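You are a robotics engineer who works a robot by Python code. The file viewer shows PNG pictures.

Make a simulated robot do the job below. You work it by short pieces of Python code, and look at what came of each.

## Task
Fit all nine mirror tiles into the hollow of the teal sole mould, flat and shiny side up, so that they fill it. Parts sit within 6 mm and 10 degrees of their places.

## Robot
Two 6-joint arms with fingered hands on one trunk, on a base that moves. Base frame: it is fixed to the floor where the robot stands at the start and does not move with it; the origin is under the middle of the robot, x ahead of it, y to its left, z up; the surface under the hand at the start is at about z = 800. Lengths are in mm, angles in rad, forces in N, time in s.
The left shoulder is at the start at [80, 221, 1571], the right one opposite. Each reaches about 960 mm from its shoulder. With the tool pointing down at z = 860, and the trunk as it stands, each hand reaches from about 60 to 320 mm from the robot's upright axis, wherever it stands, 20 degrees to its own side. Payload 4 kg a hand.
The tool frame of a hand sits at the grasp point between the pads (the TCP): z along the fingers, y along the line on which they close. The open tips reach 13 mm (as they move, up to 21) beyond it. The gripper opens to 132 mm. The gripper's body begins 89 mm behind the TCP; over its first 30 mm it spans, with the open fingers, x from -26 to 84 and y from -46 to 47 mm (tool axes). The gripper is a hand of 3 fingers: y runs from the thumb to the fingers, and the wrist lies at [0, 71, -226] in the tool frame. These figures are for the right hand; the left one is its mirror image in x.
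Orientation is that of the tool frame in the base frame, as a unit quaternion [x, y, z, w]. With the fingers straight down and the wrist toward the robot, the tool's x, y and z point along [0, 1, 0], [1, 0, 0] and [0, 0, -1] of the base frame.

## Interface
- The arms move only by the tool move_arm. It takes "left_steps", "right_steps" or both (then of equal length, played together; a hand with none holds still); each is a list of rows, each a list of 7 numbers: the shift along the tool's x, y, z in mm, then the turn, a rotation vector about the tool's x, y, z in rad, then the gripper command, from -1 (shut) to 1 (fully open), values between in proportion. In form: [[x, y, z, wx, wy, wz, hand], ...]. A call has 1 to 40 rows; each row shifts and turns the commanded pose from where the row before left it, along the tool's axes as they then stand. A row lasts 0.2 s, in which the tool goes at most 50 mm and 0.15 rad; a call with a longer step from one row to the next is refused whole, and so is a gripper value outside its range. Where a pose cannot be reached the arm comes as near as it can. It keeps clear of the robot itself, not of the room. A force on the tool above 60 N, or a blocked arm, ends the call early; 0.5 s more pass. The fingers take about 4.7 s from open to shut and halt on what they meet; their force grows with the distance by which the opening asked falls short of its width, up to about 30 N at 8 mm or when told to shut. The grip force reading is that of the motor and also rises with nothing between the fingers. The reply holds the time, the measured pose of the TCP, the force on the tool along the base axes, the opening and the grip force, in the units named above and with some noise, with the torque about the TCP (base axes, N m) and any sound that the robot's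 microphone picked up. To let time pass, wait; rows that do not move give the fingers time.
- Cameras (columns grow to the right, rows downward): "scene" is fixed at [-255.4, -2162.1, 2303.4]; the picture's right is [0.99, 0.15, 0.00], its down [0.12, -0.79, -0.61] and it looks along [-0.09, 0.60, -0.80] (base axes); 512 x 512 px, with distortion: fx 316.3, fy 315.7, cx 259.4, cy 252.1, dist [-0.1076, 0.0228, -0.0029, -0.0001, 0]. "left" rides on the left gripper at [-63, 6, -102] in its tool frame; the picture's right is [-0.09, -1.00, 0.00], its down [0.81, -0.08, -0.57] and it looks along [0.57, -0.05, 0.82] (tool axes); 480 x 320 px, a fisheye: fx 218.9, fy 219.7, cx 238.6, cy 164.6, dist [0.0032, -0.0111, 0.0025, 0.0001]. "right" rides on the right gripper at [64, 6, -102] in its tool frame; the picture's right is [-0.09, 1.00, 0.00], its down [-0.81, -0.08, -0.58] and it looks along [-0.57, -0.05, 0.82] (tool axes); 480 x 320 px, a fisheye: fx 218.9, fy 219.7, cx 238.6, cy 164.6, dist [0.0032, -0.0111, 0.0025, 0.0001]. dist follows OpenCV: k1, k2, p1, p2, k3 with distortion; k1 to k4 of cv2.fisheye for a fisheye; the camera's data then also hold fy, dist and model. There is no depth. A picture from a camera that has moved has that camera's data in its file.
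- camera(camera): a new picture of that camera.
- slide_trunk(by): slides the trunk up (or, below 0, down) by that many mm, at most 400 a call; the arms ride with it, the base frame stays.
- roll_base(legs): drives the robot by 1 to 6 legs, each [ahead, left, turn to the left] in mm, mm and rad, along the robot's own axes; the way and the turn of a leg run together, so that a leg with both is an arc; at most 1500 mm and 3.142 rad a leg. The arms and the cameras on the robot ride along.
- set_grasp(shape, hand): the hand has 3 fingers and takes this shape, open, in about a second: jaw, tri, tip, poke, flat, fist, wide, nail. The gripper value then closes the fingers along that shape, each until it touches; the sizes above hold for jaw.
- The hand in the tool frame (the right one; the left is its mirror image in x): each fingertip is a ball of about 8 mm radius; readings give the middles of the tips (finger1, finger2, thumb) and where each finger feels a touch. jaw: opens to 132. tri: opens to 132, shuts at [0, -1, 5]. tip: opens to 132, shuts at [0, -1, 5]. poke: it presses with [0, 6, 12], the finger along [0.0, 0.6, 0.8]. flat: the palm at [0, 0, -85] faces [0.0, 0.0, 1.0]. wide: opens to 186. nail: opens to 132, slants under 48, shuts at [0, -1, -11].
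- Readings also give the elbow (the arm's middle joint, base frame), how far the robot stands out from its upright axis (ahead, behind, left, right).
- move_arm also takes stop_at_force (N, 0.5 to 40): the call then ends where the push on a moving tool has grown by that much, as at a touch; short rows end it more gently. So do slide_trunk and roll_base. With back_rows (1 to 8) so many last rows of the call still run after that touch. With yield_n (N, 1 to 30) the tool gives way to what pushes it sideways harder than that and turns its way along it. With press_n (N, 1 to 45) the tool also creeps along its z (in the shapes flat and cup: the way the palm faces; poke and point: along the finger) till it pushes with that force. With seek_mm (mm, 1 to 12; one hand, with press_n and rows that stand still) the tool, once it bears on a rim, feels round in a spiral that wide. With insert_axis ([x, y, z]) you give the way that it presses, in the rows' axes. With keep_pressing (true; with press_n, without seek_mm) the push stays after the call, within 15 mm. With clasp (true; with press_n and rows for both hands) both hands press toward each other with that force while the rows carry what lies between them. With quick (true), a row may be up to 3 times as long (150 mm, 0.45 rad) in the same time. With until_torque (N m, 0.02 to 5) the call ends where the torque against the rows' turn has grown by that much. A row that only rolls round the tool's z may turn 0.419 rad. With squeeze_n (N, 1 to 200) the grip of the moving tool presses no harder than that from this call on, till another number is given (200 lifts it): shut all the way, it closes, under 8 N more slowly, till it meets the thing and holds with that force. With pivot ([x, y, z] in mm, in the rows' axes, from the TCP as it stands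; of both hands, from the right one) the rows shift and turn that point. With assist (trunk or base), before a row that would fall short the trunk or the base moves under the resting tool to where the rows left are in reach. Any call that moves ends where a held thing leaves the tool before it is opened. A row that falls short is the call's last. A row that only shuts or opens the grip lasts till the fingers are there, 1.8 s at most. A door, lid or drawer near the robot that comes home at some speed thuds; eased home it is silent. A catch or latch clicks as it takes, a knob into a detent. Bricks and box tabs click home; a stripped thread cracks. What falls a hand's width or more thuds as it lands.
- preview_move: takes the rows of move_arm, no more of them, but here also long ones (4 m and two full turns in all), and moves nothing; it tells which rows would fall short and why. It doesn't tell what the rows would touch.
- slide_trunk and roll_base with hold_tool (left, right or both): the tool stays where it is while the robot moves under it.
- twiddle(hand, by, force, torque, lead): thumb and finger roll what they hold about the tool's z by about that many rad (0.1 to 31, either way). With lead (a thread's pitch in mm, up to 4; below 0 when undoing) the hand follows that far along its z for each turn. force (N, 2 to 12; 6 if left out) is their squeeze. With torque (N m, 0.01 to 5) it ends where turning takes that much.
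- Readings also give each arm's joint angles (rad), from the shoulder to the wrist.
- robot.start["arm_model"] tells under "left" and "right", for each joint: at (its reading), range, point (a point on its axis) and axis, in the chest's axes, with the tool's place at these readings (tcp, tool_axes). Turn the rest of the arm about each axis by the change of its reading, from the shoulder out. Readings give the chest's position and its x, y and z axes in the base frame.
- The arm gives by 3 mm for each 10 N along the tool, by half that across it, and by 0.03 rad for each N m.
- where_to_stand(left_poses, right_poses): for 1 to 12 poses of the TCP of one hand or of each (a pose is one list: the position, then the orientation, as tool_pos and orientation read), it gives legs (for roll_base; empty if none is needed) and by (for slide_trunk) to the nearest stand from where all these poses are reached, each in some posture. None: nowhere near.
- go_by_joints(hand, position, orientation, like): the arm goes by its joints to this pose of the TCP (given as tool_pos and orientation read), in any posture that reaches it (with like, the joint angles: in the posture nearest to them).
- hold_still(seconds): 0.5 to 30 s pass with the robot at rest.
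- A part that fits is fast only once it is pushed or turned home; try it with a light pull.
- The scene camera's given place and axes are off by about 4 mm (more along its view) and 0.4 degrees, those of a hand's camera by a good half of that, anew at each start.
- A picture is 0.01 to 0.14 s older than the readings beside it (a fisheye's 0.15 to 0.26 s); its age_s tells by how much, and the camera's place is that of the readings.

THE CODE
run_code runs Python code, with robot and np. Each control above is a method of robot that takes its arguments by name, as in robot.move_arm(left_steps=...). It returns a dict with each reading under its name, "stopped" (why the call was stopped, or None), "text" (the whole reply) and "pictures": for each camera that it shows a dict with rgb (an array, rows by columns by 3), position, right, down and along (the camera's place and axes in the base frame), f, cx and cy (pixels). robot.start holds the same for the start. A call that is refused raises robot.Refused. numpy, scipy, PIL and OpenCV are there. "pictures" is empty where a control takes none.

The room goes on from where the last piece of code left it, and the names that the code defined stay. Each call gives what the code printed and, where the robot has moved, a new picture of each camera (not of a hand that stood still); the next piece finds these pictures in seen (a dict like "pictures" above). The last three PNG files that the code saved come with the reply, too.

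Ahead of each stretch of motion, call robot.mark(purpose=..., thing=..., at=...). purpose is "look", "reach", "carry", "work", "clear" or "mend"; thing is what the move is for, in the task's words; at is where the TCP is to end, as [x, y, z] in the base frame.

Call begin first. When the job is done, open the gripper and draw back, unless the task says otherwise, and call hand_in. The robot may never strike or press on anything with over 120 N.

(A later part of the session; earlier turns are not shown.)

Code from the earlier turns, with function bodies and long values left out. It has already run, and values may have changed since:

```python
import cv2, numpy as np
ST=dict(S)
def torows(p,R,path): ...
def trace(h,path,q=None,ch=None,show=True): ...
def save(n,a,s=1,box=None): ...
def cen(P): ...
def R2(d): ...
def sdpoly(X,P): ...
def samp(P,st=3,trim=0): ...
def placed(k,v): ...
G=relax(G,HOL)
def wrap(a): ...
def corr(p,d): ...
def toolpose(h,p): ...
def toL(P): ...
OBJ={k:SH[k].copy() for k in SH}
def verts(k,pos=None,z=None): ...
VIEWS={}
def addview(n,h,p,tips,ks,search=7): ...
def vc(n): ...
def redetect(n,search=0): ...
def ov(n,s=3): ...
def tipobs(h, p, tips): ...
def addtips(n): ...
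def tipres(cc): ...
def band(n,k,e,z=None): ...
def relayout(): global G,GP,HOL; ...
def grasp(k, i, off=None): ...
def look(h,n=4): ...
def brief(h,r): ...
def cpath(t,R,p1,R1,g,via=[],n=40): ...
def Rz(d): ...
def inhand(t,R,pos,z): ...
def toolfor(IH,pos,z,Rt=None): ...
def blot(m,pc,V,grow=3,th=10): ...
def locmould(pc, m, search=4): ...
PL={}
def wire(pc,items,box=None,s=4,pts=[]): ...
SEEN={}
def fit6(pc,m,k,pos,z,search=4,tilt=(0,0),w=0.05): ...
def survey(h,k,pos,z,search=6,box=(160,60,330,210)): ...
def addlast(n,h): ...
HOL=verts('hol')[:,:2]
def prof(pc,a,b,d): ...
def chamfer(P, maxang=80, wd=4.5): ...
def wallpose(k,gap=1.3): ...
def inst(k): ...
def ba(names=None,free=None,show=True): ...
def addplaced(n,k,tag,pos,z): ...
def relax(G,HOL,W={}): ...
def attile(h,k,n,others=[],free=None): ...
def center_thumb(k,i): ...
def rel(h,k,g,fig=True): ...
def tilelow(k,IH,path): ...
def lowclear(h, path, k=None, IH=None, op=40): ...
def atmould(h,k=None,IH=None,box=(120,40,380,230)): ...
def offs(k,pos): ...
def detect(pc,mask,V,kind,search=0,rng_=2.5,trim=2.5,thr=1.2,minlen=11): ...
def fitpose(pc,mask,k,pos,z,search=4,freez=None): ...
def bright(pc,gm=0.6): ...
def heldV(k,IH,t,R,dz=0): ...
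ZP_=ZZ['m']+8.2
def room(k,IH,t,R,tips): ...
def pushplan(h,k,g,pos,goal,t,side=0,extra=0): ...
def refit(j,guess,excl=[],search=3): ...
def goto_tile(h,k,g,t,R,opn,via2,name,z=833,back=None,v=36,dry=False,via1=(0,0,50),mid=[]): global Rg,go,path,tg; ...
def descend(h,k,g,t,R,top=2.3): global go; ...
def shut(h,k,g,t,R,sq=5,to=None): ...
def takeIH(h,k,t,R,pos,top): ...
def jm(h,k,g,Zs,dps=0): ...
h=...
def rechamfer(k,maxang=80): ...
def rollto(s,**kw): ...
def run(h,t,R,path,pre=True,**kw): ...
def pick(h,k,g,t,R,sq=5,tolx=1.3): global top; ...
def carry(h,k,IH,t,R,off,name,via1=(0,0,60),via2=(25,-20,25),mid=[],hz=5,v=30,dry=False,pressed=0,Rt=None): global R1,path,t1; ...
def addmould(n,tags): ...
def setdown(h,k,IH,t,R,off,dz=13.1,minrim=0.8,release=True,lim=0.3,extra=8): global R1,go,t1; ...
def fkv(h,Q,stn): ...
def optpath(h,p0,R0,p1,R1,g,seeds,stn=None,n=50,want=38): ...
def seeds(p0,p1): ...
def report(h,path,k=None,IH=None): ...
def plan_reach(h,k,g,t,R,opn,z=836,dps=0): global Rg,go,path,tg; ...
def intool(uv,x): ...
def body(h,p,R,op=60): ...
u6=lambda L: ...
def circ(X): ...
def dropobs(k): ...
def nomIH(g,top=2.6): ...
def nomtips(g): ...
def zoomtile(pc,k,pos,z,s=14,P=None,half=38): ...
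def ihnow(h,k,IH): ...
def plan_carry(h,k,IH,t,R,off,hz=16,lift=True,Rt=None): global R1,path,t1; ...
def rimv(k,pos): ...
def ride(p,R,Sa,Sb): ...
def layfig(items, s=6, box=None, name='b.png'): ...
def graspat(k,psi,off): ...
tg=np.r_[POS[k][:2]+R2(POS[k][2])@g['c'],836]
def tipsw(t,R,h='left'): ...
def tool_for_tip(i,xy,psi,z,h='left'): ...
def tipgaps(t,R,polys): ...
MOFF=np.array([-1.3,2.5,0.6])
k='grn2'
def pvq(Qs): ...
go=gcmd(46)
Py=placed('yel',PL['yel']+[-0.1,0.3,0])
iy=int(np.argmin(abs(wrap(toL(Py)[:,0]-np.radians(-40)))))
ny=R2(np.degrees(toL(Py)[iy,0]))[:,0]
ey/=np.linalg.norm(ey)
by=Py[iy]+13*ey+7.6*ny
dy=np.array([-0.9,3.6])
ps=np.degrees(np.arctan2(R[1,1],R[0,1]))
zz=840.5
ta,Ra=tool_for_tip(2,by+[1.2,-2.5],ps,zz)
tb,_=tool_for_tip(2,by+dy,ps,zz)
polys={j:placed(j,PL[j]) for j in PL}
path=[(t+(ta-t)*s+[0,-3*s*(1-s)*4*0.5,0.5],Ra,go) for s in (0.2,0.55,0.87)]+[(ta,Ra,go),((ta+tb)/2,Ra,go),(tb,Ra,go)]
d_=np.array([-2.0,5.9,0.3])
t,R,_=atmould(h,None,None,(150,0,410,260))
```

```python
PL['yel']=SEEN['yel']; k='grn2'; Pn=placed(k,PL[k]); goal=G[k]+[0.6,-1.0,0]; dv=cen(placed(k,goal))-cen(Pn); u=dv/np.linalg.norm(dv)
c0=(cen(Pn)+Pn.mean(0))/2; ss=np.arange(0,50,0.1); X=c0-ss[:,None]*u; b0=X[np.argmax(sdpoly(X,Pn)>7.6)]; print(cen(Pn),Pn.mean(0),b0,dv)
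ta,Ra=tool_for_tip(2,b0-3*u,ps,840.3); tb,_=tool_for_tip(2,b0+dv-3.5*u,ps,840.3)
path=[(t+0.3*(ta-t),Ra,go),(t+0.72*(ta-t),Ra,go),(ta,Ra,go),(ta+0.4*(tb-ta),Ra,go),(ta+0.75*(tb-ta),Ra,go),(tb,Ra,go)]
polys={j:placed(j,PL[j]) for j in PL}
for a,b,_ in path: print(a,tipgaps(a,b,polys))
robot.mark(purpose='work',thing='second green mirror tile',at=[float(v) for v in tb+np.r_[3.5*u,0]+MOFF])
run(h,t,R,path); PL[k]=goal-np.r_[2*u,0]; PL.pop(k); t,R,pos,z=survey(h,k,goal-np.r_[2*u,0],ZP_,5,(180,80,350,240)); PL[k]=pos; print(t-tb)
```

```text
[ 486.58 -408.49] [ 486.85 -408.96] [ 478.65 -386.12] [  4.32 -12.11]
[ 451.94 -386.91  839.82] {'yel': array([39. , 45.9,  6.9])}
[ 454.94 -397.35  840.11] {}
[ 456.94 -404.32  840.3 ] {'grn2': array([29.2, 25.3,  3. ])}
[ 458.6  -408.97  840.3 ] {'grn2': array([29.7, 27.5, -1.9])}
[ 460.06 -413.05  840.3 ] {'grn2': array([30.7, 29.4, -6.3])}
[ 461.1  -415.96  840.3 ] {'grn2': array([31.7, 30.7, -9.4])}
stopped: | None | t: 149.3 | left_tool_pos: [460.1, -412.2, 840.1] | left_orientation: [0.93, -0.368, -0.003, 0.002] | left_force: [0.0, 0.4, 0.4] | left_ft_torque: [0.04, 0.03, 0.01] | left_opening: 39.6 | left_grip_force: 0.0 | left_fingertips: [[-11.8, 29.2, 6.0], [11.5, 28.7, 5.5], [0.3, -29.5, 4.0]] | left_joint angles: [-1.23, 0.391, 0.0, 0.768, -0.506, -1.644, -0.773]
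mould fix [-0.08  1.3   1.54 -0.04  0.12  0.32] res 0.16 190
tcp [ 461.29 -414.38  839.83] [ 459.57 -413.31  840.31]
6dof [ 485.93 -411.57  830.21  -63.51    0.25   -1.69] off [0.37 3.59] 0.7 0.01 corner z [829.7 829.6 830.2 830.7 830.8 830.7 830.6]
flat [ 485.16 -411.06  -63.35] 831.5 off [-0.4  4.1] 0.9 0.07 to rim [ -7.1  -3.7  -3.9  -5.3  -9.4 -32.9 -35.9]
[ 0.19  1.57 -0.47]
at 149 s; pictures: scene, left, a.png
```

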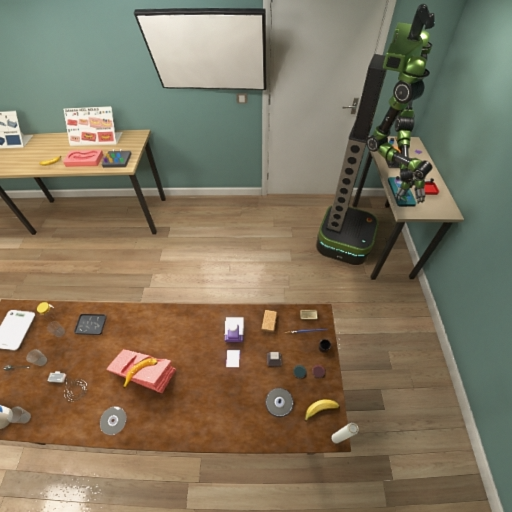

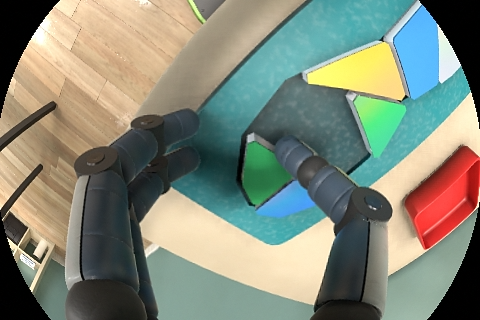

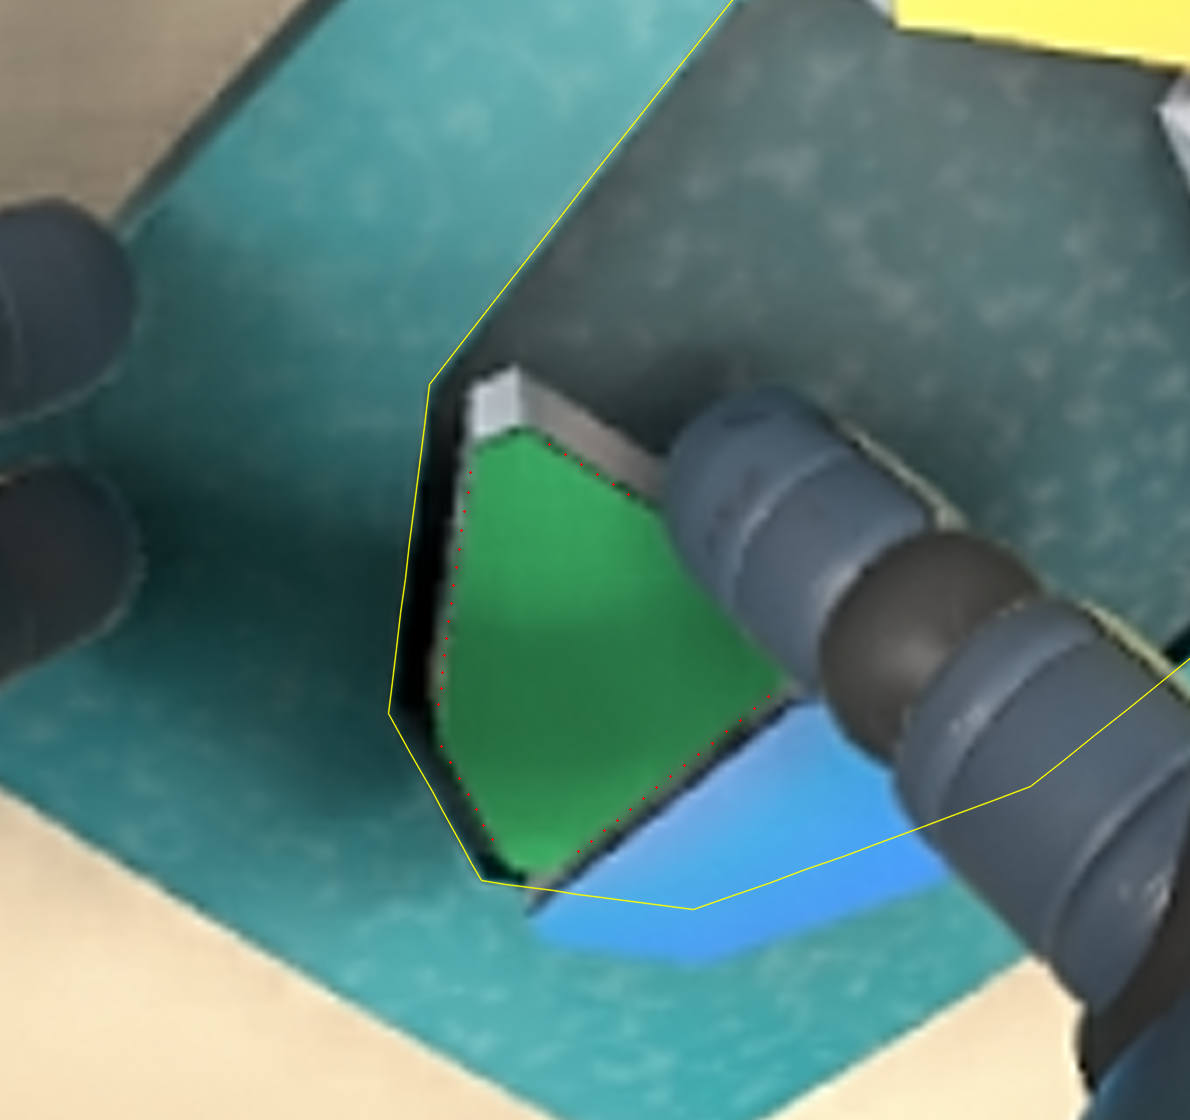

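```python
PL[k]=refit(k,pos); d_=np.array([1.3,-5.0,0.1]); run(h,t,R,[(t+0.55*d_,R,go),(t+d_,R,go)],pre=False)
PL[k]=goal; t,R,_=atmould(h,None,None,(150,0,410,260))
```

```text
grn2 off [-1.82  5.17  0.84] res 0.33 [1 2 4 6] 6dof z,tilt [830.05   0.19  -1.83] rim 3.4
stopped: | None | t: 150.1 | left_tool_pos: [461.8, -418.5, 841.6] | left_orientation: [0.93, -0.368, -0.002, 0.001] | left_force: [0.5, 0.3, 0.3] | left_ft_torque: [-0.01, 0.03, 0.0] | left_opening: 39.6 | left_grip_force: 0.1 | left_fingertips: [[-11.8, 29.2, 6.0], [11.5, 28.7, 5.5], [0.3, -29.5, 4.0]] | left_joint angles: [-1.229, 0.412, 0.0, 0.735, -0.508, -1.634, -0.77]
mould fix [-0.43 -0.07  1.77 -0.05  0.16  0.25] res 0.03 185
tcp [ 462.54 -418.38  840.59] tilt [-0.2 -0. ]
  pur1 not seen
  sil1 off goal [-0.2   1.52  0.11] moved [-1.3   0.49  0.31] res 0.16 n 14 [1 4]
  yel off goal [-1.25 -0.03  0.2 ] moved [ 0.14 -0.4  -0.04] res 0.20 n 82 [1 3 5]
  grn1 off goal [0.67 0.58 0.68] moved [-0.13  0.33  0.45] res 0.17 n 55 [1 3 5]
  blu2 off goal [-0.68  2.78  0.22] moved [-0.39  0.17  0.01] res 0.17 n 57 [1 2 4 5]
  blu1 off goal [ 0.89 -0.09  0.29] moved [0.06 0.58 0.23] res 0.03 n 35 [1 3 4]
  grn2 off goal [-0.42  1.44  2.25] moved [-1.19  2.25  2.25] res 0.36 n 42 [1 2 4 6]
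at 150 s; pictures: scene, left, a.png
```

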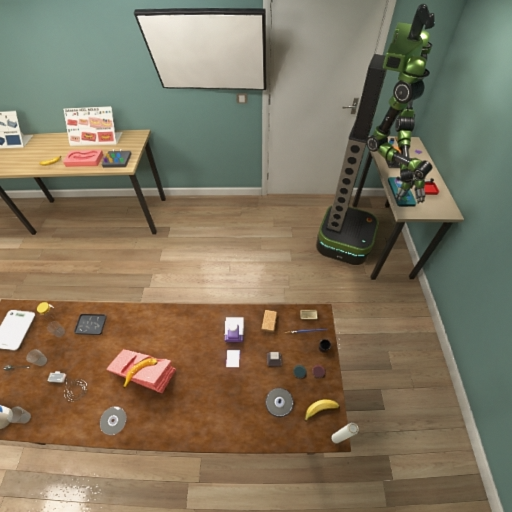

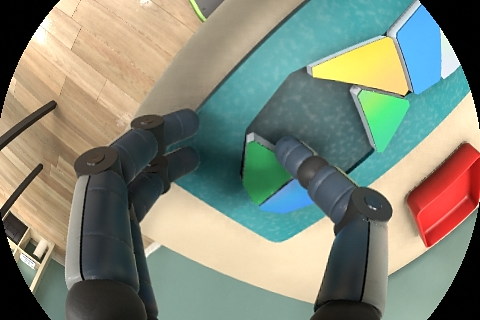

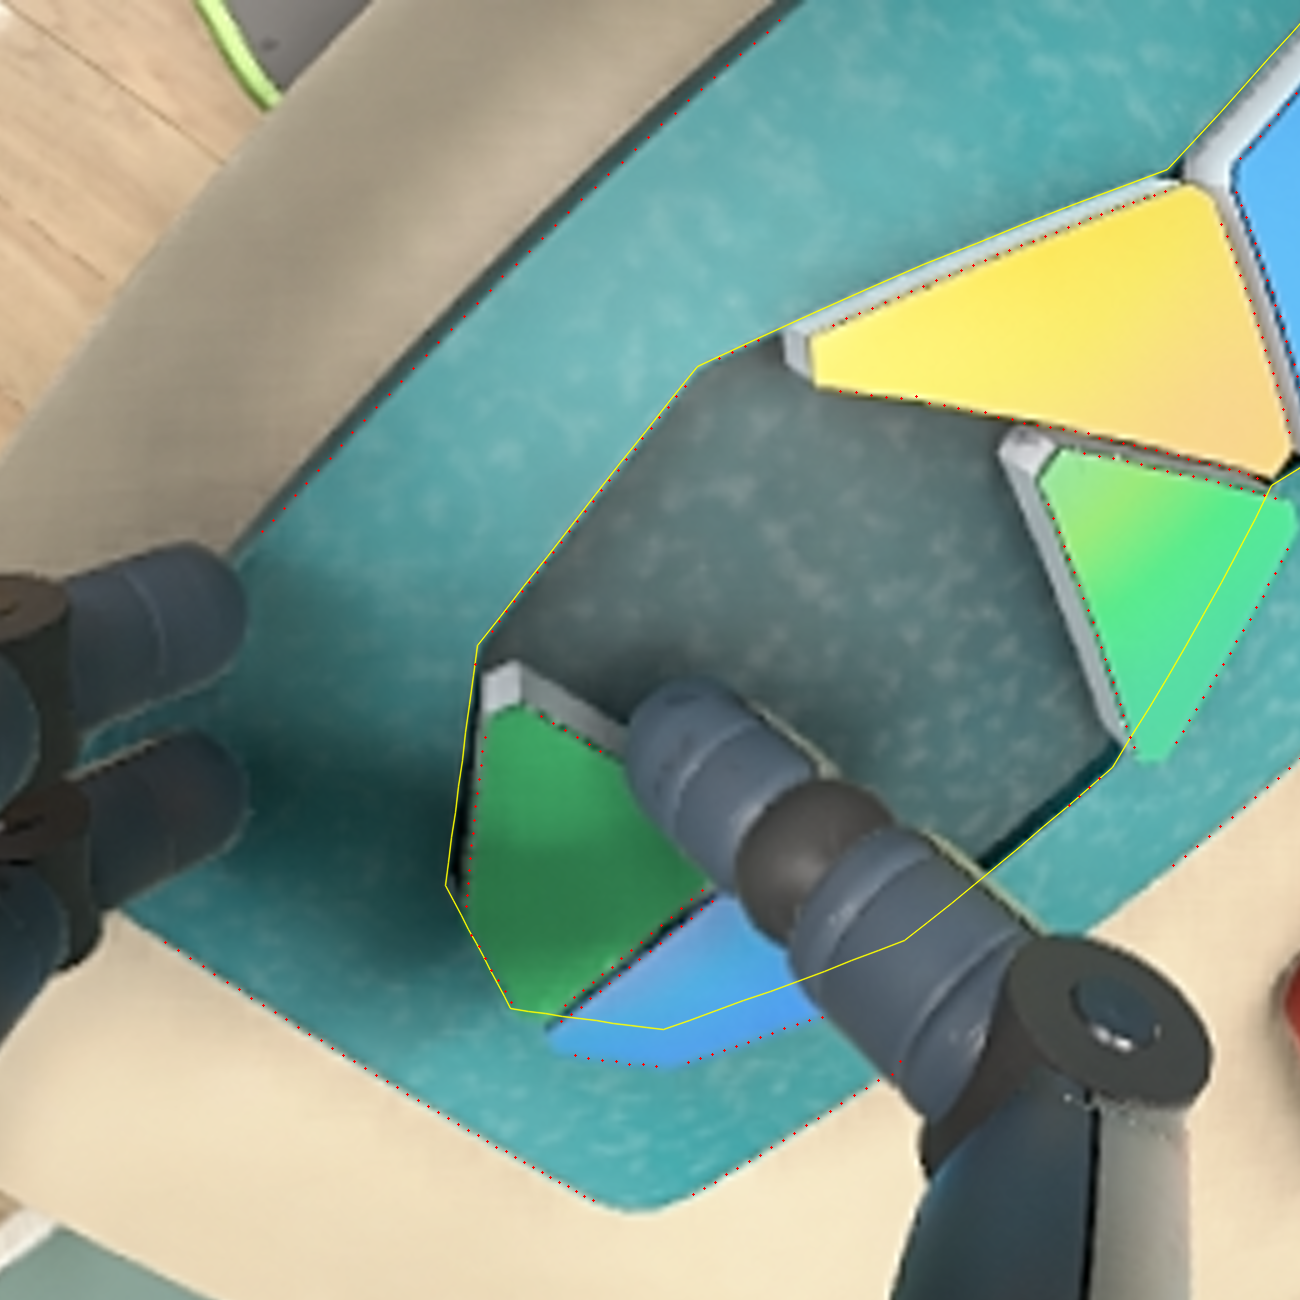

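```python
d_=np.array([0.4,-2.8,-0.3]); run(h,t,R,[(t+0.6*d_,R,go),(t+d_,R,go)],pre=False)
PL[k]=goal; t,R,_=atmould(h,None,None,(150,0,410,260))
```

```text
stopped: | None | t: 150.7 | left_tool_pos: [462.2, -418.6, 840.3] | left_orientation: [0.93, -0.368, -0.002, 0.001] | left_force: [1.0, 0.8, 0.4] | left_ft_torque: [0.02, -0.03, 0.03] | left_opening: 39.9 | left_grip_force: 0.1 | left_fingertips: [[-11.8, 29.2, 6.0], [11.5, 28.7, 5.5], [-0.6, -29.4, 4.4]] | left_touch: [-, -, [6.3, -25.5, 7.6]] | left_joint angles: [-1.229, 0.422, 0.0, 0.716, -0.508, -1.627, -0.766]
mould fix [-0.57  1.08  0.95 -0.07  0.16  0.28] res 0.19 185
tcp [ 463.31 -420.1   840.66] tilt [-0.17 -0.02]
  pur1 not seen
  sil1 off goal [-0.23  1.42  0.14] moved [-1.33  0.38  0.35] res 0.16 n 13 [1 4]
  yel off goal [-1.27 -0.13  0.17] moved [ 0.12 -0.51 -0.07] res 0.22 n 82 [1 3 5]
  grn1 off goal [0.63 0.55 0.74] moved [-0.18  0.3   0.5 ] res 0.16 n 55 [1 3 5]
  blu2 off goal [-0.77  2.71  0.36] moved [-0.47  0.11  0.16] res 0.16 n 54 [1 2 4 5]
  blu1 off goal [ 0.9  -0.16  0.23] moved [0.07 0.52 0.17] res 0.03 n 34 [1 3 4]
  grn2 off goal [ 0.11 -0.22  1.88] moved [-0.63  0.62  1.88] res 0.38 n 42 [1 2 4 6]
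at 151 s; pictures: scene, a.png
```

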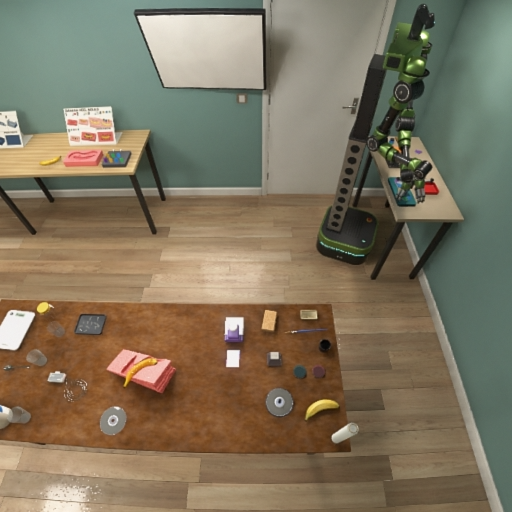

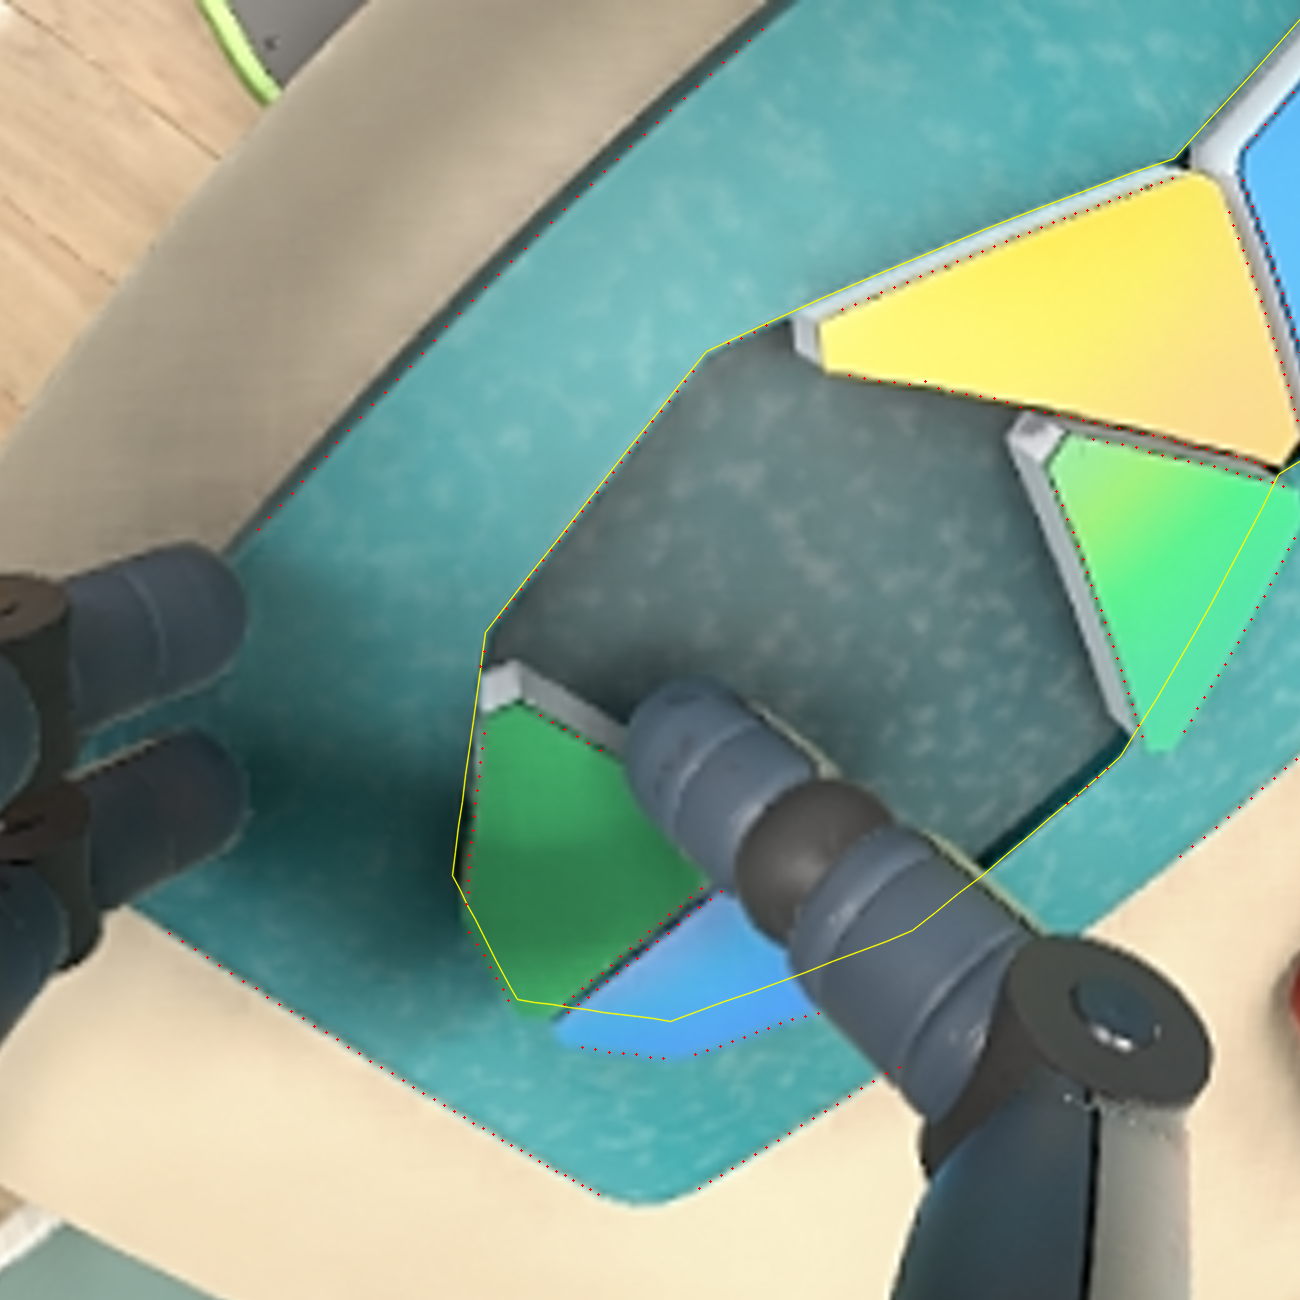

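```python
for j in ('yel','grn1','blu1'): PL[j]=(PL[j]+SEEN[j])/2
PL['grn2']=SEEN['grn2']
from scipy.optimize import minimize
def gaps(k,pos,PLs=None):
    PLs=PL if PLs is None else PLs; P=placed(k,pos); X=np.vstack([samp(P,2),P])
    return dict(rim=float(-sdpoly(X,HOL).max()),**{j:float(min(sdpoly(X,placed(j,PLs[j])).min(),sdpoly(placed(j,PLs[j]),P).min())) for j in PLs if j!=k and sdpoly(X,placed(j,PLs[j])).min()<12})
def bestoff(k,PLs=None,x0=(-1,0,0)):
    r=minimize(lambda o:np.log(sum(np.exp(-4*v) for v in gaps(k,G[k]+o,PLs).values())),np.array(x0,float),method='Powell'); return r.x,{j:round(v,1) for j,v in gaps(k,G[k]+r.x,PLs).items()}
print(bestoff('pur2')); print(bestoff('sil2',{**PL,'pur2':G['pur2']+[0.9,1.2,0]}))
k='pur2'; g=grasp(k,4); print(g); tw=t+MOFF
cl=plan_reach(h,k,g,tw+[-0.4,1.2,0],R,42,z=840)
pv=robot.preview_move(left_steps=torows(tw,R,path))['text']; print(pv)
```

```text
(array([-6.06, -0.43,  0.45]), {'rim': 6.2, 'yel': 2.2, 'grn1': 2.1, 'blu1': 2.7, 'grn2': 2.0})
(array([0.66, 0.88, 0.08]), {'rim': 1.3, 'yel': 1.6, 'grn1': 6.5, 'blu1': 7.2, 'grn2': 1.3, 'pur2': 1.3})
{'psi': np.float64(-122.00794982394747), 'c': array([-2.77,  3.87]), 'w': np.float64(44.85), 'ang': array([  0.  ,   0.  , -19.38])}
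cost 3.8; cost 3.8; 19 margin 0.22 err 0.08 elbow 0.75 dq 0.19 end q [ 0.68 -0.07  1.36 -0.53 -0.75 -2.29] {'wall': 55, 'bar': 81, 'post': 81, 'sign': 64, 'rack': 63, 'tray': 58} [6, 16, 30, 34, 37, 36, 42, 41, 62, 62, 63, 65, 68, 70, 69, 66, 56, 37, 25]
[[ 462.  498.  541.  578.  612.  642.  666.  684.  692.]
 [-416. -371. -295. -217. -136.  -54.   29.  115.  196.]
 [ 855.  881.  883.  879.  878.  881.  885.  881.  852.]
 [   0.    1.    2.    3.    3.    3.    3.    1.    0.]]
every row is in reach
left fingertips at the last pose, as now bent (base frame): [[668.0, 193.0, 828.0], [689.0, 180.0, 828.0], [710.0, 236.0, 830.0]]
at 151 s; pictures: scene
```

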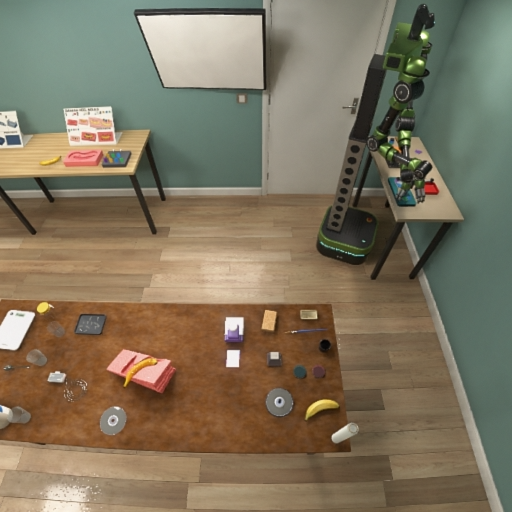

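```python
robot.mark(purpose='reach',thing='large purple mirror tile',at=[float(tg[0]),float(tg[1]),815.5])
run(h,tw,R,path,pre=False); t,R=attile(h,k,'l11')
```

```text
stopped: | None | t: 155.6 | left_tool_pos: [695.0, 212.2, 838.1] | left_orientation: [0.961, -0.275, -0.003, 0.005] | left_force: [-0.1, 0.9, -0.9] | left_ft_torque: [-0.01, 0.04, 0.0] | left_opening: 56.4 | left_grip_force: 0.0 | left_fingertips: [[-11.6, 36.3, 6.5], [11.4, 35.5, 6.2], [-0.8, -37.7, 4.1]] | left_joint angles: [0.681, -0.073, 0.0, 1.367, -0.522, -0.757, -2.292]
CC {'left': array([ 0.63,  0.65,  4.35, -0.14,  0.02,  0.01]), 'right': array([ 1.2 ,  0.54, -5.08, -0.1 ,  0.33,  0.  ])}
z [812.77 825.15 833.6 ] [0.4  0.4  0.44]
l11 [ 0.31 -0.36 -0.43  0.01  0.01  0.  ] {'pur2': 0.15}
tcp [692.7  213.59 837.27] edges [ 5.   35.7  50.97  5.   52.71 31.87] [-165.47 -122.22  -45.95   15.68   77.32  151.27]
at 156 s; pictures: scene, left, a.png
```

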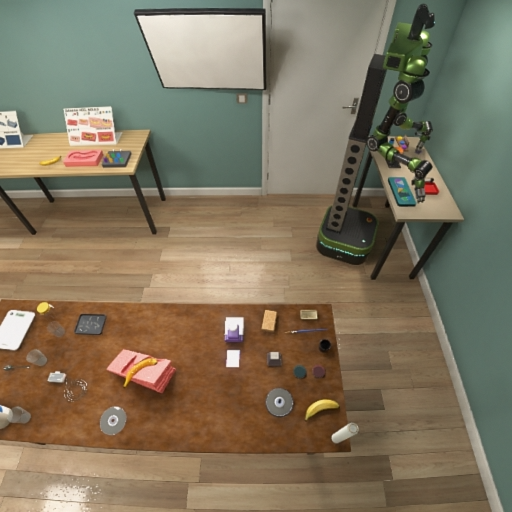

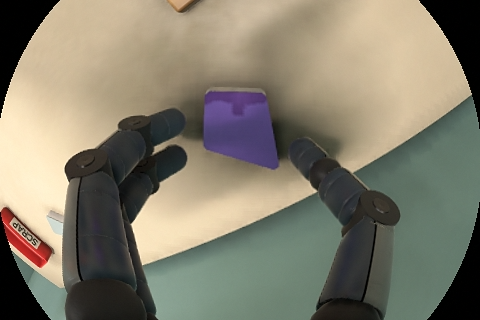

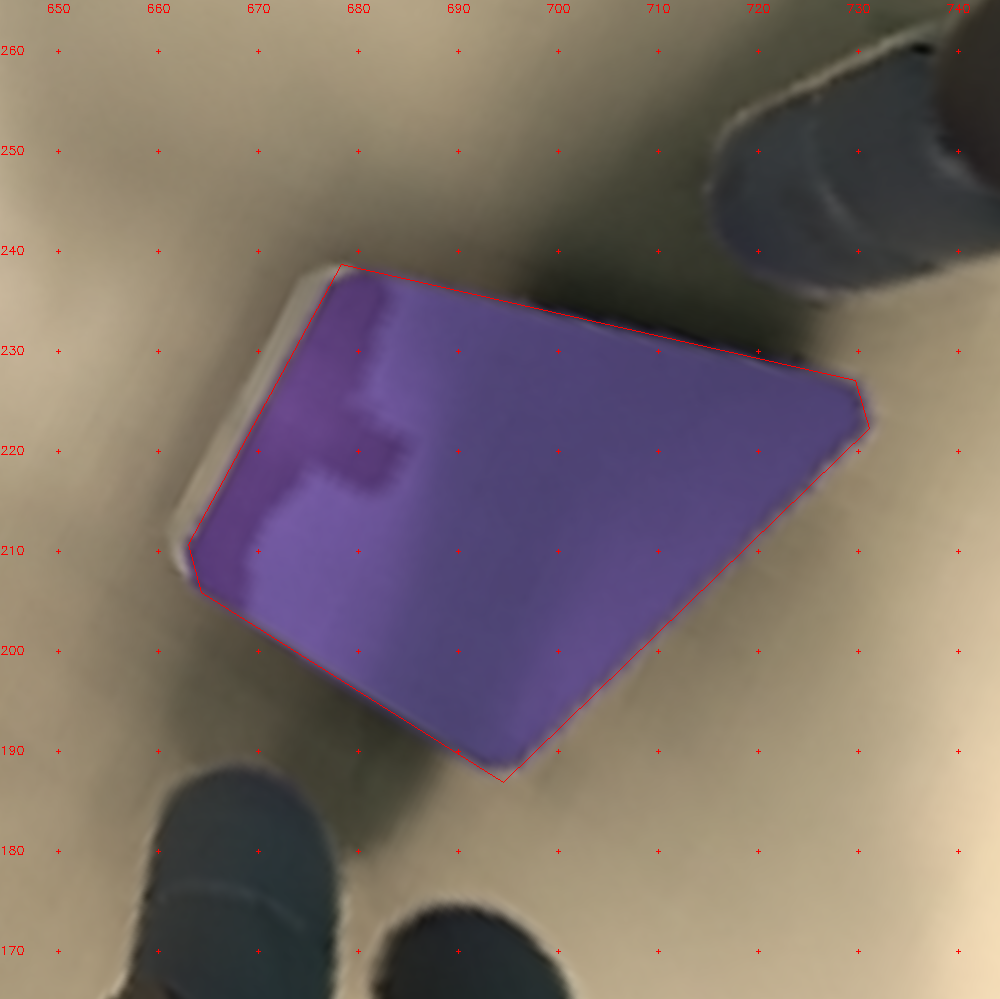

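```python
pc=vc('l11'); pb=dict(pc); pb['rgb']=255*(pc['rgb']/255)**0.7; save('a.png',wire(pb,[],(190,75,295,180),10,[]))
```

```text
at 156 s; pictures: a.png
```

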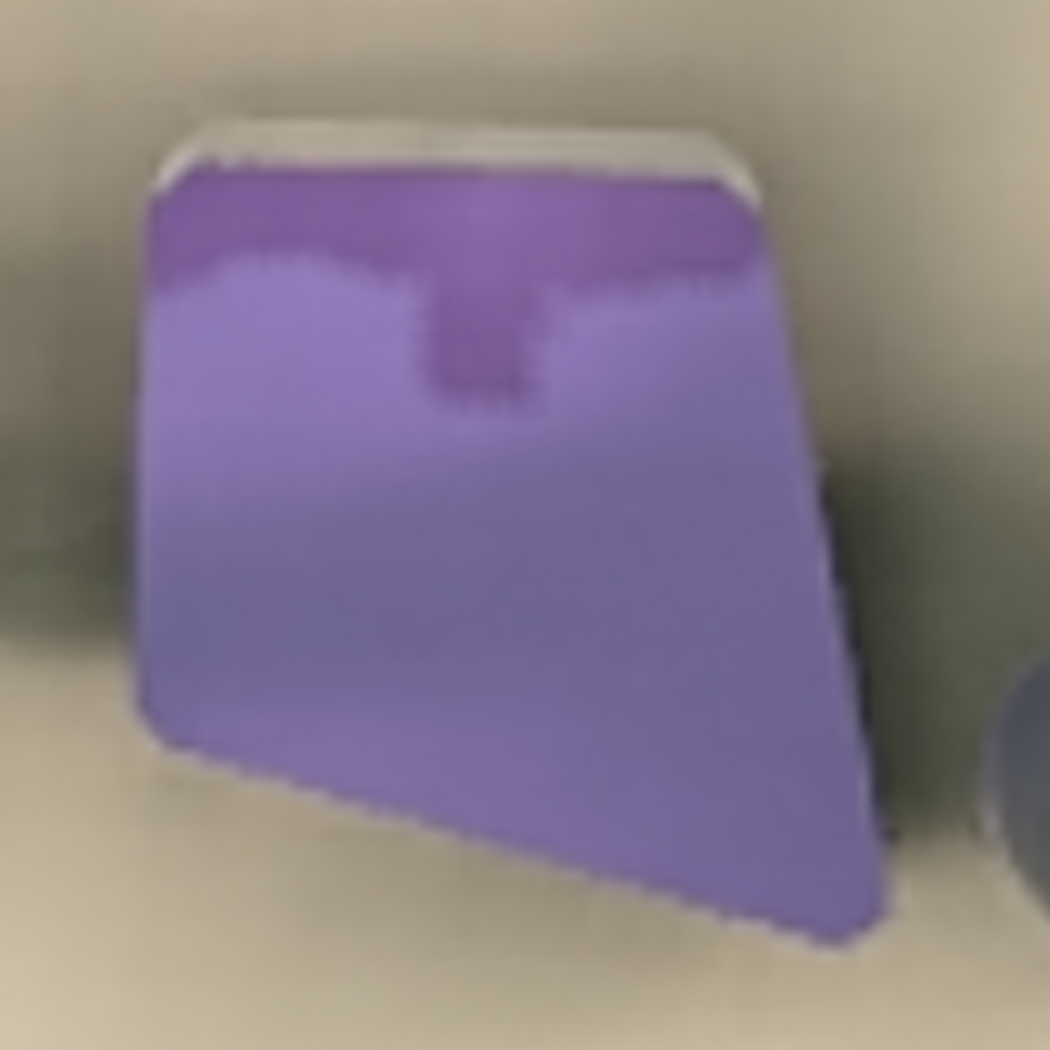

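```python
rechamfer(k,110); ba(free=[k],show=False); redetect('l11'); ba(free=[k],show=1); relayout()
P=OBJ[k]; print(np.linalg.norm(np.roll(P,-1,0)-P,axis=1),np.degrees(toL(P)[:,0]))
g=grasp(k,4); x=R2(g['psi']+90)[:,0]; print(g,(P-g['c'])@x,(P-g['c'])@R2(g['psi'])[:,0],(cen(P)-g['c'])@x)
o_,gp=bestoff(k); print(o_,gp)
for of in (-2,-3,-4,-5,-6):
    gg=grasp(k,4,of); I_=nomIH(gg); a,b=toolfor(I_,G[k]+o_,837); print(of,gg['ang'],room(k,I_,a,b,nomtips(gg)))
layfig([(k,G[k]+o_,grasp(k,4,-4))],8,(440,560,-445,-320))
```

```text
CC {'left': array([ 0.61,  0.64,  4.35, -0.15,  0.02,  0.01]), 'right': array([ 1.2 ,  0.54, -5.08, -0.1 ,  0.33,  0.  ])}
z [812.77 825.15 833.6 ] [0.4  0.4  0.44]
l11 [ 0.3  -0.39 -0.45  0.01  0.01  0.  ] {'pur2': 0.14}
gap [0.95 1.11] rms 0.3019622585424391
[ 5.   32.56  5.   47.84  5.   49.56  5.   28.68] [-165.58 -122.44  -84.16  -45.89   15.71   77.31  114.29  151.27]
{'psi': np.float64(-122.43742021993151), 'c': array([-2.63,  3.9 ]), 'w': np.float64(44.6), 'ang': array([  0.  ,   0.  , -19.75])} [-24.03 -20.39  12.17  16.1   27.23  23.5  -23.15 -25.89] [ 19.11  22.53  22.53  19.43 -27.1  -30.43 -13.69  -9.51] 1.0564898812626409e-16
[-5.99 -0.63  0.67] {'rim': 6.8, 'yel': 2.7, 'grn1': 2.4, 'blu1': 2.4, 'grn2': 2.9}
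-2 [ -0.     0.   -19.75] {'rim': 6.8, 'yel': (2.7, 16.9), 'grn1': (2.4, 2.0), 'blu1': (2.4, 5.2), 'grn2': (2.9, 19.8), 'balls_to_rim': array([ 0.,  0., 24.])}
-3 [  0.    -0.   -19.75] {'rim': 6.8, 'yel': (2.7, 17.9), 'grn1': (2.4, 2.8), 'blu1': (2.4, 4.3), 'grn2': (2.9, 18.8), 'balls_to_rim': array([ 0.,  0., 24.])}
-4 [  0.     0.   -19.75] {'rim': 6.8, 'yel': (2.7, 19.0), 'grn1': (2.4, 3.7), 'blu1': (2.4, 3.4), 'grn2': (2.9, 17.7), 'balls_to_rim': array([ 0.,  0., 24.])}
-5 [  0.     0.   -19.75] {'rim': 6.8, 'yel': (2.7, 19.9), 'grn1': (2.4, 4.5), 'blu1': (2.4, 2.5), 'grn2': (2.9, 16.7), 'balls_to_rim': array([ 0.,  0., 24.])}
-6 [  0.     0.   -19.75] {'rim': 6.8, 'yel': (2.7, 20.8), 'grn1': (2.4, 5.4), 'blu1': (2.4, 1.6), 'grn2': (2.9, 15.7), 'balls_to_rim': array([ 0.,  0., 24.])}
at 156 s; pictures: b.png
```

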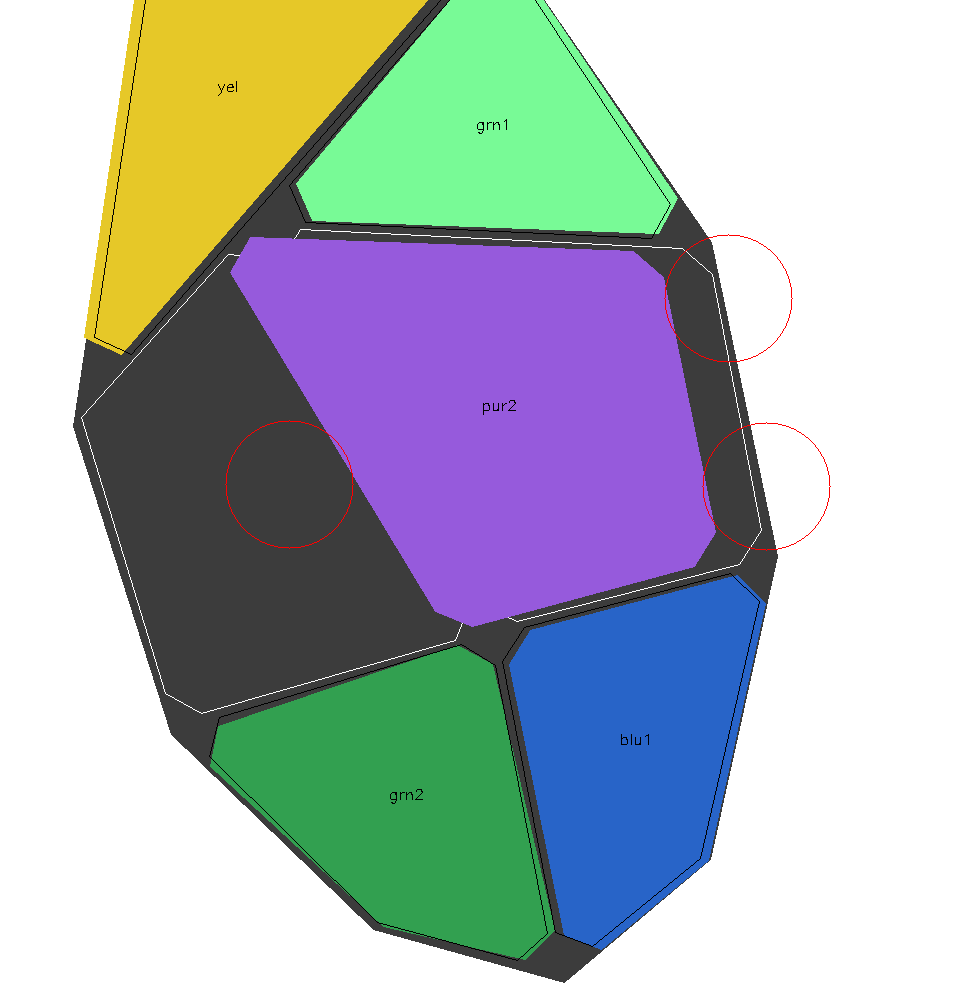

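```python
g=grasp(k,4,-3.5); t,R=toolpose(h,corr(VIEWS['l11']['p'],VIEWS['l11']['d']))
t,R,pos,z,c=descend(h,k,g,t,R,3.2); print(ST.get('left_touch'))
```

```text
stopped: | None | t: 157.4 | left_tool_pos: [689.0, 213.2, 815.6] | left_orientation: [0.96, -0.28, 0.0, 0.002] | left_force: [-0.6, 0.6, -0.3] | left_ft_torque: [0.01, -0.02, 0.0] | left_opening: 56.4 | left_grip_force: 0.1 | left_fingertips: [[-11.6, 36.3, 6.5], [11.4, 35.5, 6.2], [-0.8, -37.7, 4.1]] | left_joint angles: [0.695, -0.061, 0.0, 1.283, -0.55, -0.679, -2.262]
tcp [688.6  214.47 816.73] tile [-0.61 -0.16  0.12] 813.3 res 0.11 | grasp point in tool [ 0.42 -1.18  3.42] yaw err 0.1 tilt [0.15 0.35]
[None, None, [6.3, -25.5, 7.6]]
at 157 s; pictures: scene, left, a.png
```

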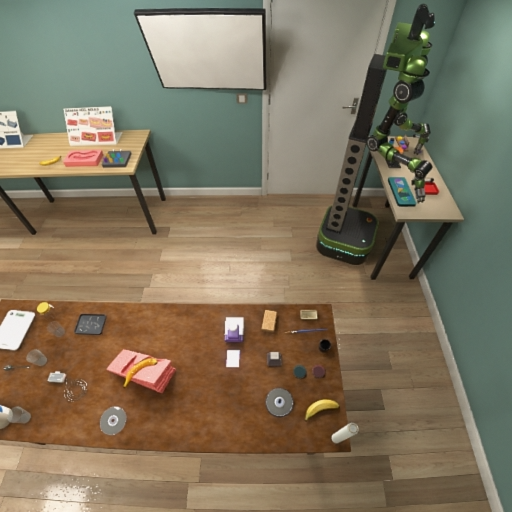

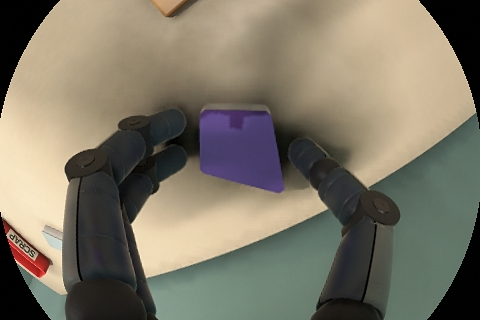

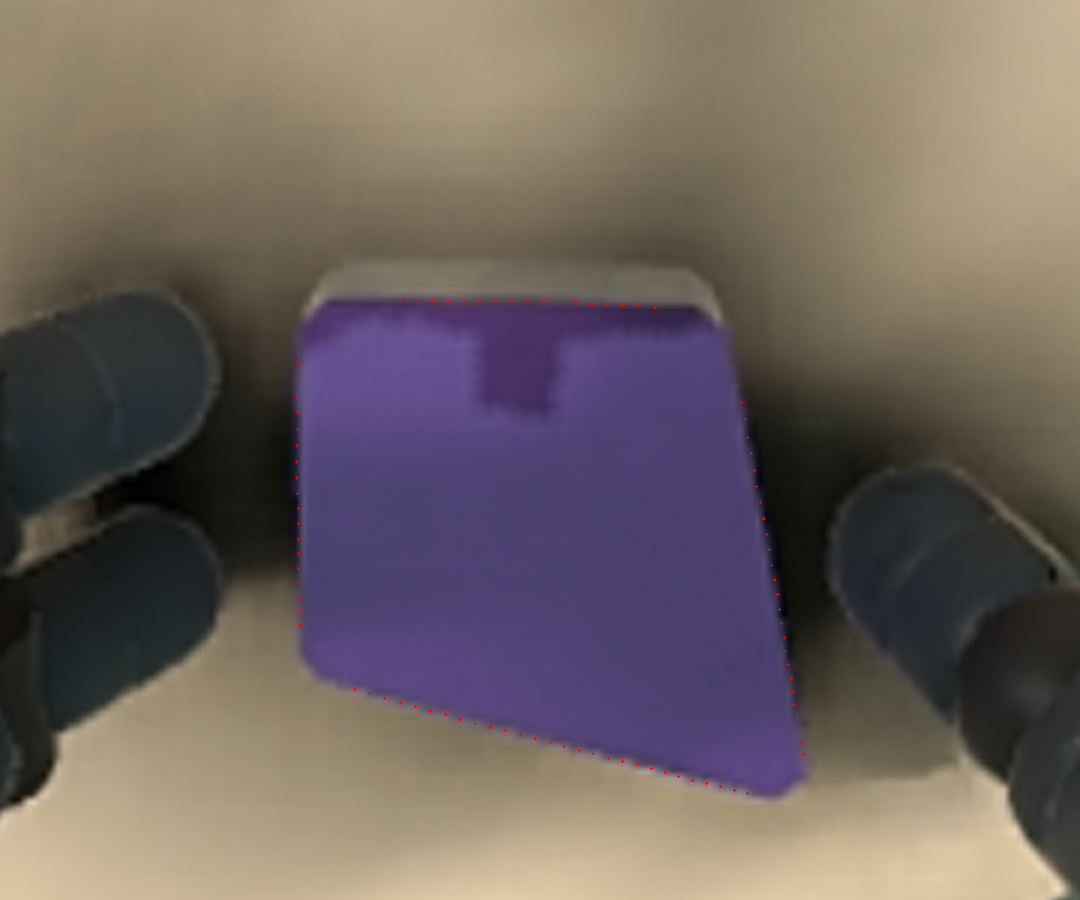

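```python
to=t+R@[0.3,-0.6,1.3]; run(h,t,R,[(to,R,go),(to,R,-1)],pre=False,squeeze_n=5)
t,R,pos,z,c=rel(h,k,g)
```

```text
stopped: | None | t: 158.9 | left_tool_pos: [689.9, 214.0, 813.5] | left_orientation: [0.96, -0.28, 0.0, 0.002] | left_force: [0.3, -0.2, 0.4] | left_ft_torque: [0.01, -0.03, -0.01] | left_opening: 39.1 | left_grip_force: 5.2 | left_fingertips: [[-12.1, 27.7, 5.2], [11.7, 26.7, 5.2], [-0.8, -28.9, 3.9]] | left_touch: [[-12.1, 20.7, 5.0], [10.9, 22.4, 5.3], [2.6, -23.5, 4.6]] | left_joint angles: [0.695, -0.058, 0.0, 1.276, -0.553, -0.675, -2.257]
tcp [689.84 214.29 816.09] tile [ 0.53 -1.02 -0.54] 814.4 res 0.08 | grasp point in tool [ 0.72 -0.63  1.71] yaw err -0.6 tilt [0.12 0.35]
at 159 s; pictures: scene, left, a.png
```

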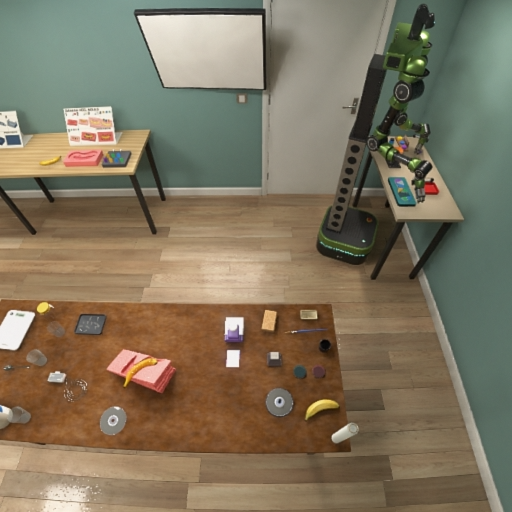

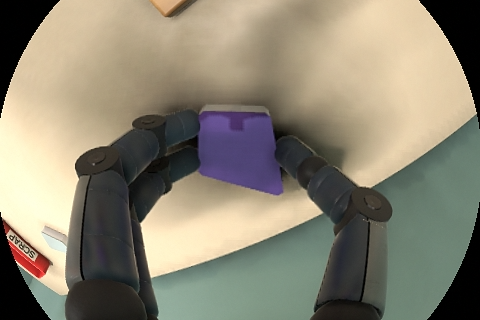

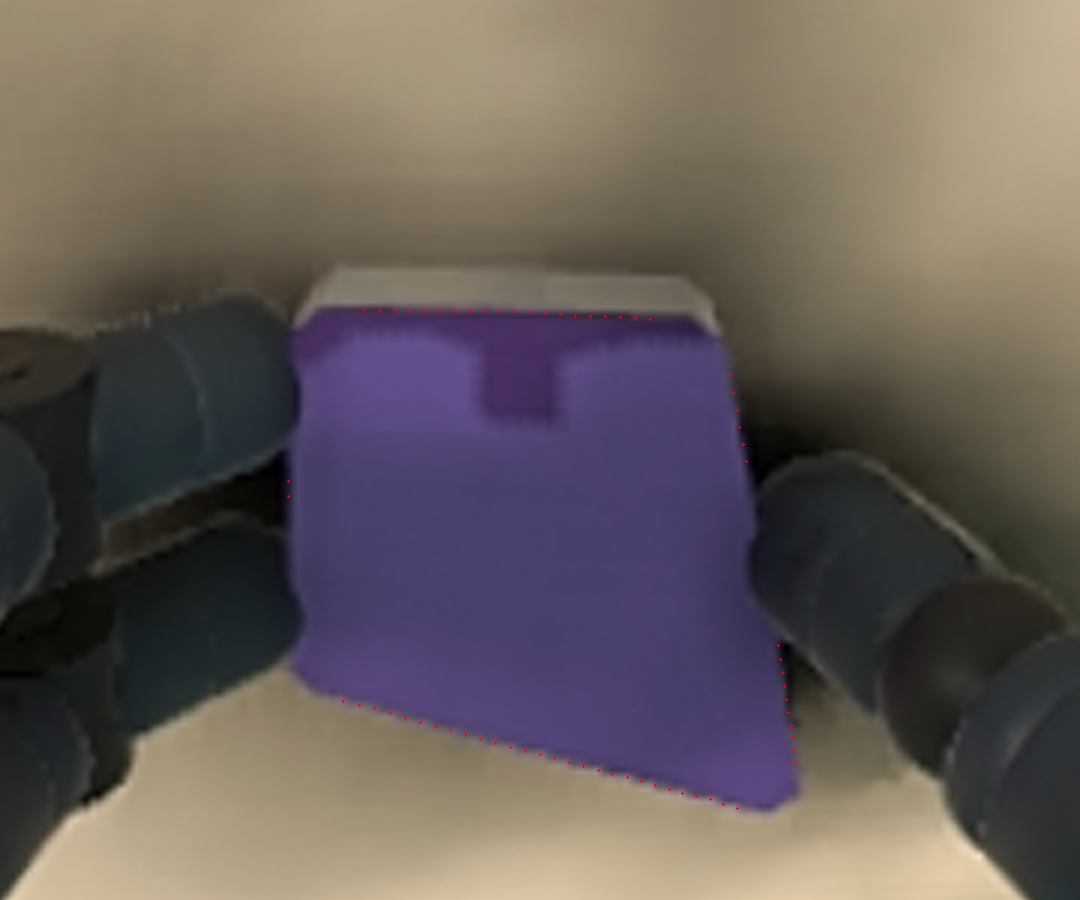

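```python
IH=takeIH(h,k,t,R,pos,2.0); off=o_.copy(); cl=plan_carry(h,k,IH,t,R,off,hz=17)
pv=robot.preview_move(left_steps=torows(t,R,path))['text']; print(pv); print(trace(h,path,show=False)[::3].round(2))
```

```text
cost 7.3; cost 8.1; 21 margin 0.15 err 0.10 elbow 1.10 dq 0.24 end q [-0.81  0.19  1.1   0.65 -1.56  1.16] {'wall': 58, 'shoe': 80, 'bar': 67, 'post': 67, 'toe': 78, 'sign': 47, 'rack': 58, 'tray': 50} [4, 10, 22, 41, 54, 62, 66, 67, 66, 64, 62, 60, 59, 58, 58, 36, 36, 37, 26, 17, 9]
[[ 690.  685.  673.  658.  639.  618.  595.  571.  542.  511.]
 [ 214.  171.  107.   37.  -33. -103. -171. -239. -306. -363.]
 [ 825.  858.  881.  888.  887.  884.  882.  883.  882.  866.]
 [   0.    3.    6.   10.   13.   16.   17.   14.    8.    2.]]
every row is in reach
left fingertips at the last pose, as now bent (base frame): [[534.0, -379.0, 847.0], [528.0, -355.0, 847.0], [475.0, -379.0, 847.0]]
[[ 0.69 -0.05  1.28 -0.55 -0.69 -2.26  0.    0.74]
 [ 0.57 -0.12  1.48 -0.58 -0.97 -2.04  0.08  0.97]
 [ 0.3  -0.19  1.64 -0.57 -1.42 -1.53  0.05  0.59]
 [ 0.01 -0.23  1.69 -0.39 -1.71 -0.93  0.09  0.3 ]
 [-0.3  -0.22  1.67 -0.08 -1.84 -0.24  0.    0.17]
 [-0.57 -0.1   1.55  0.26 -1.85  0.44  0.    0.16]
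 [-0.76  0.1   1.29  0.54 -1.72  0.99  0.09  0.29]]
at 159 s; pictures: scene
```

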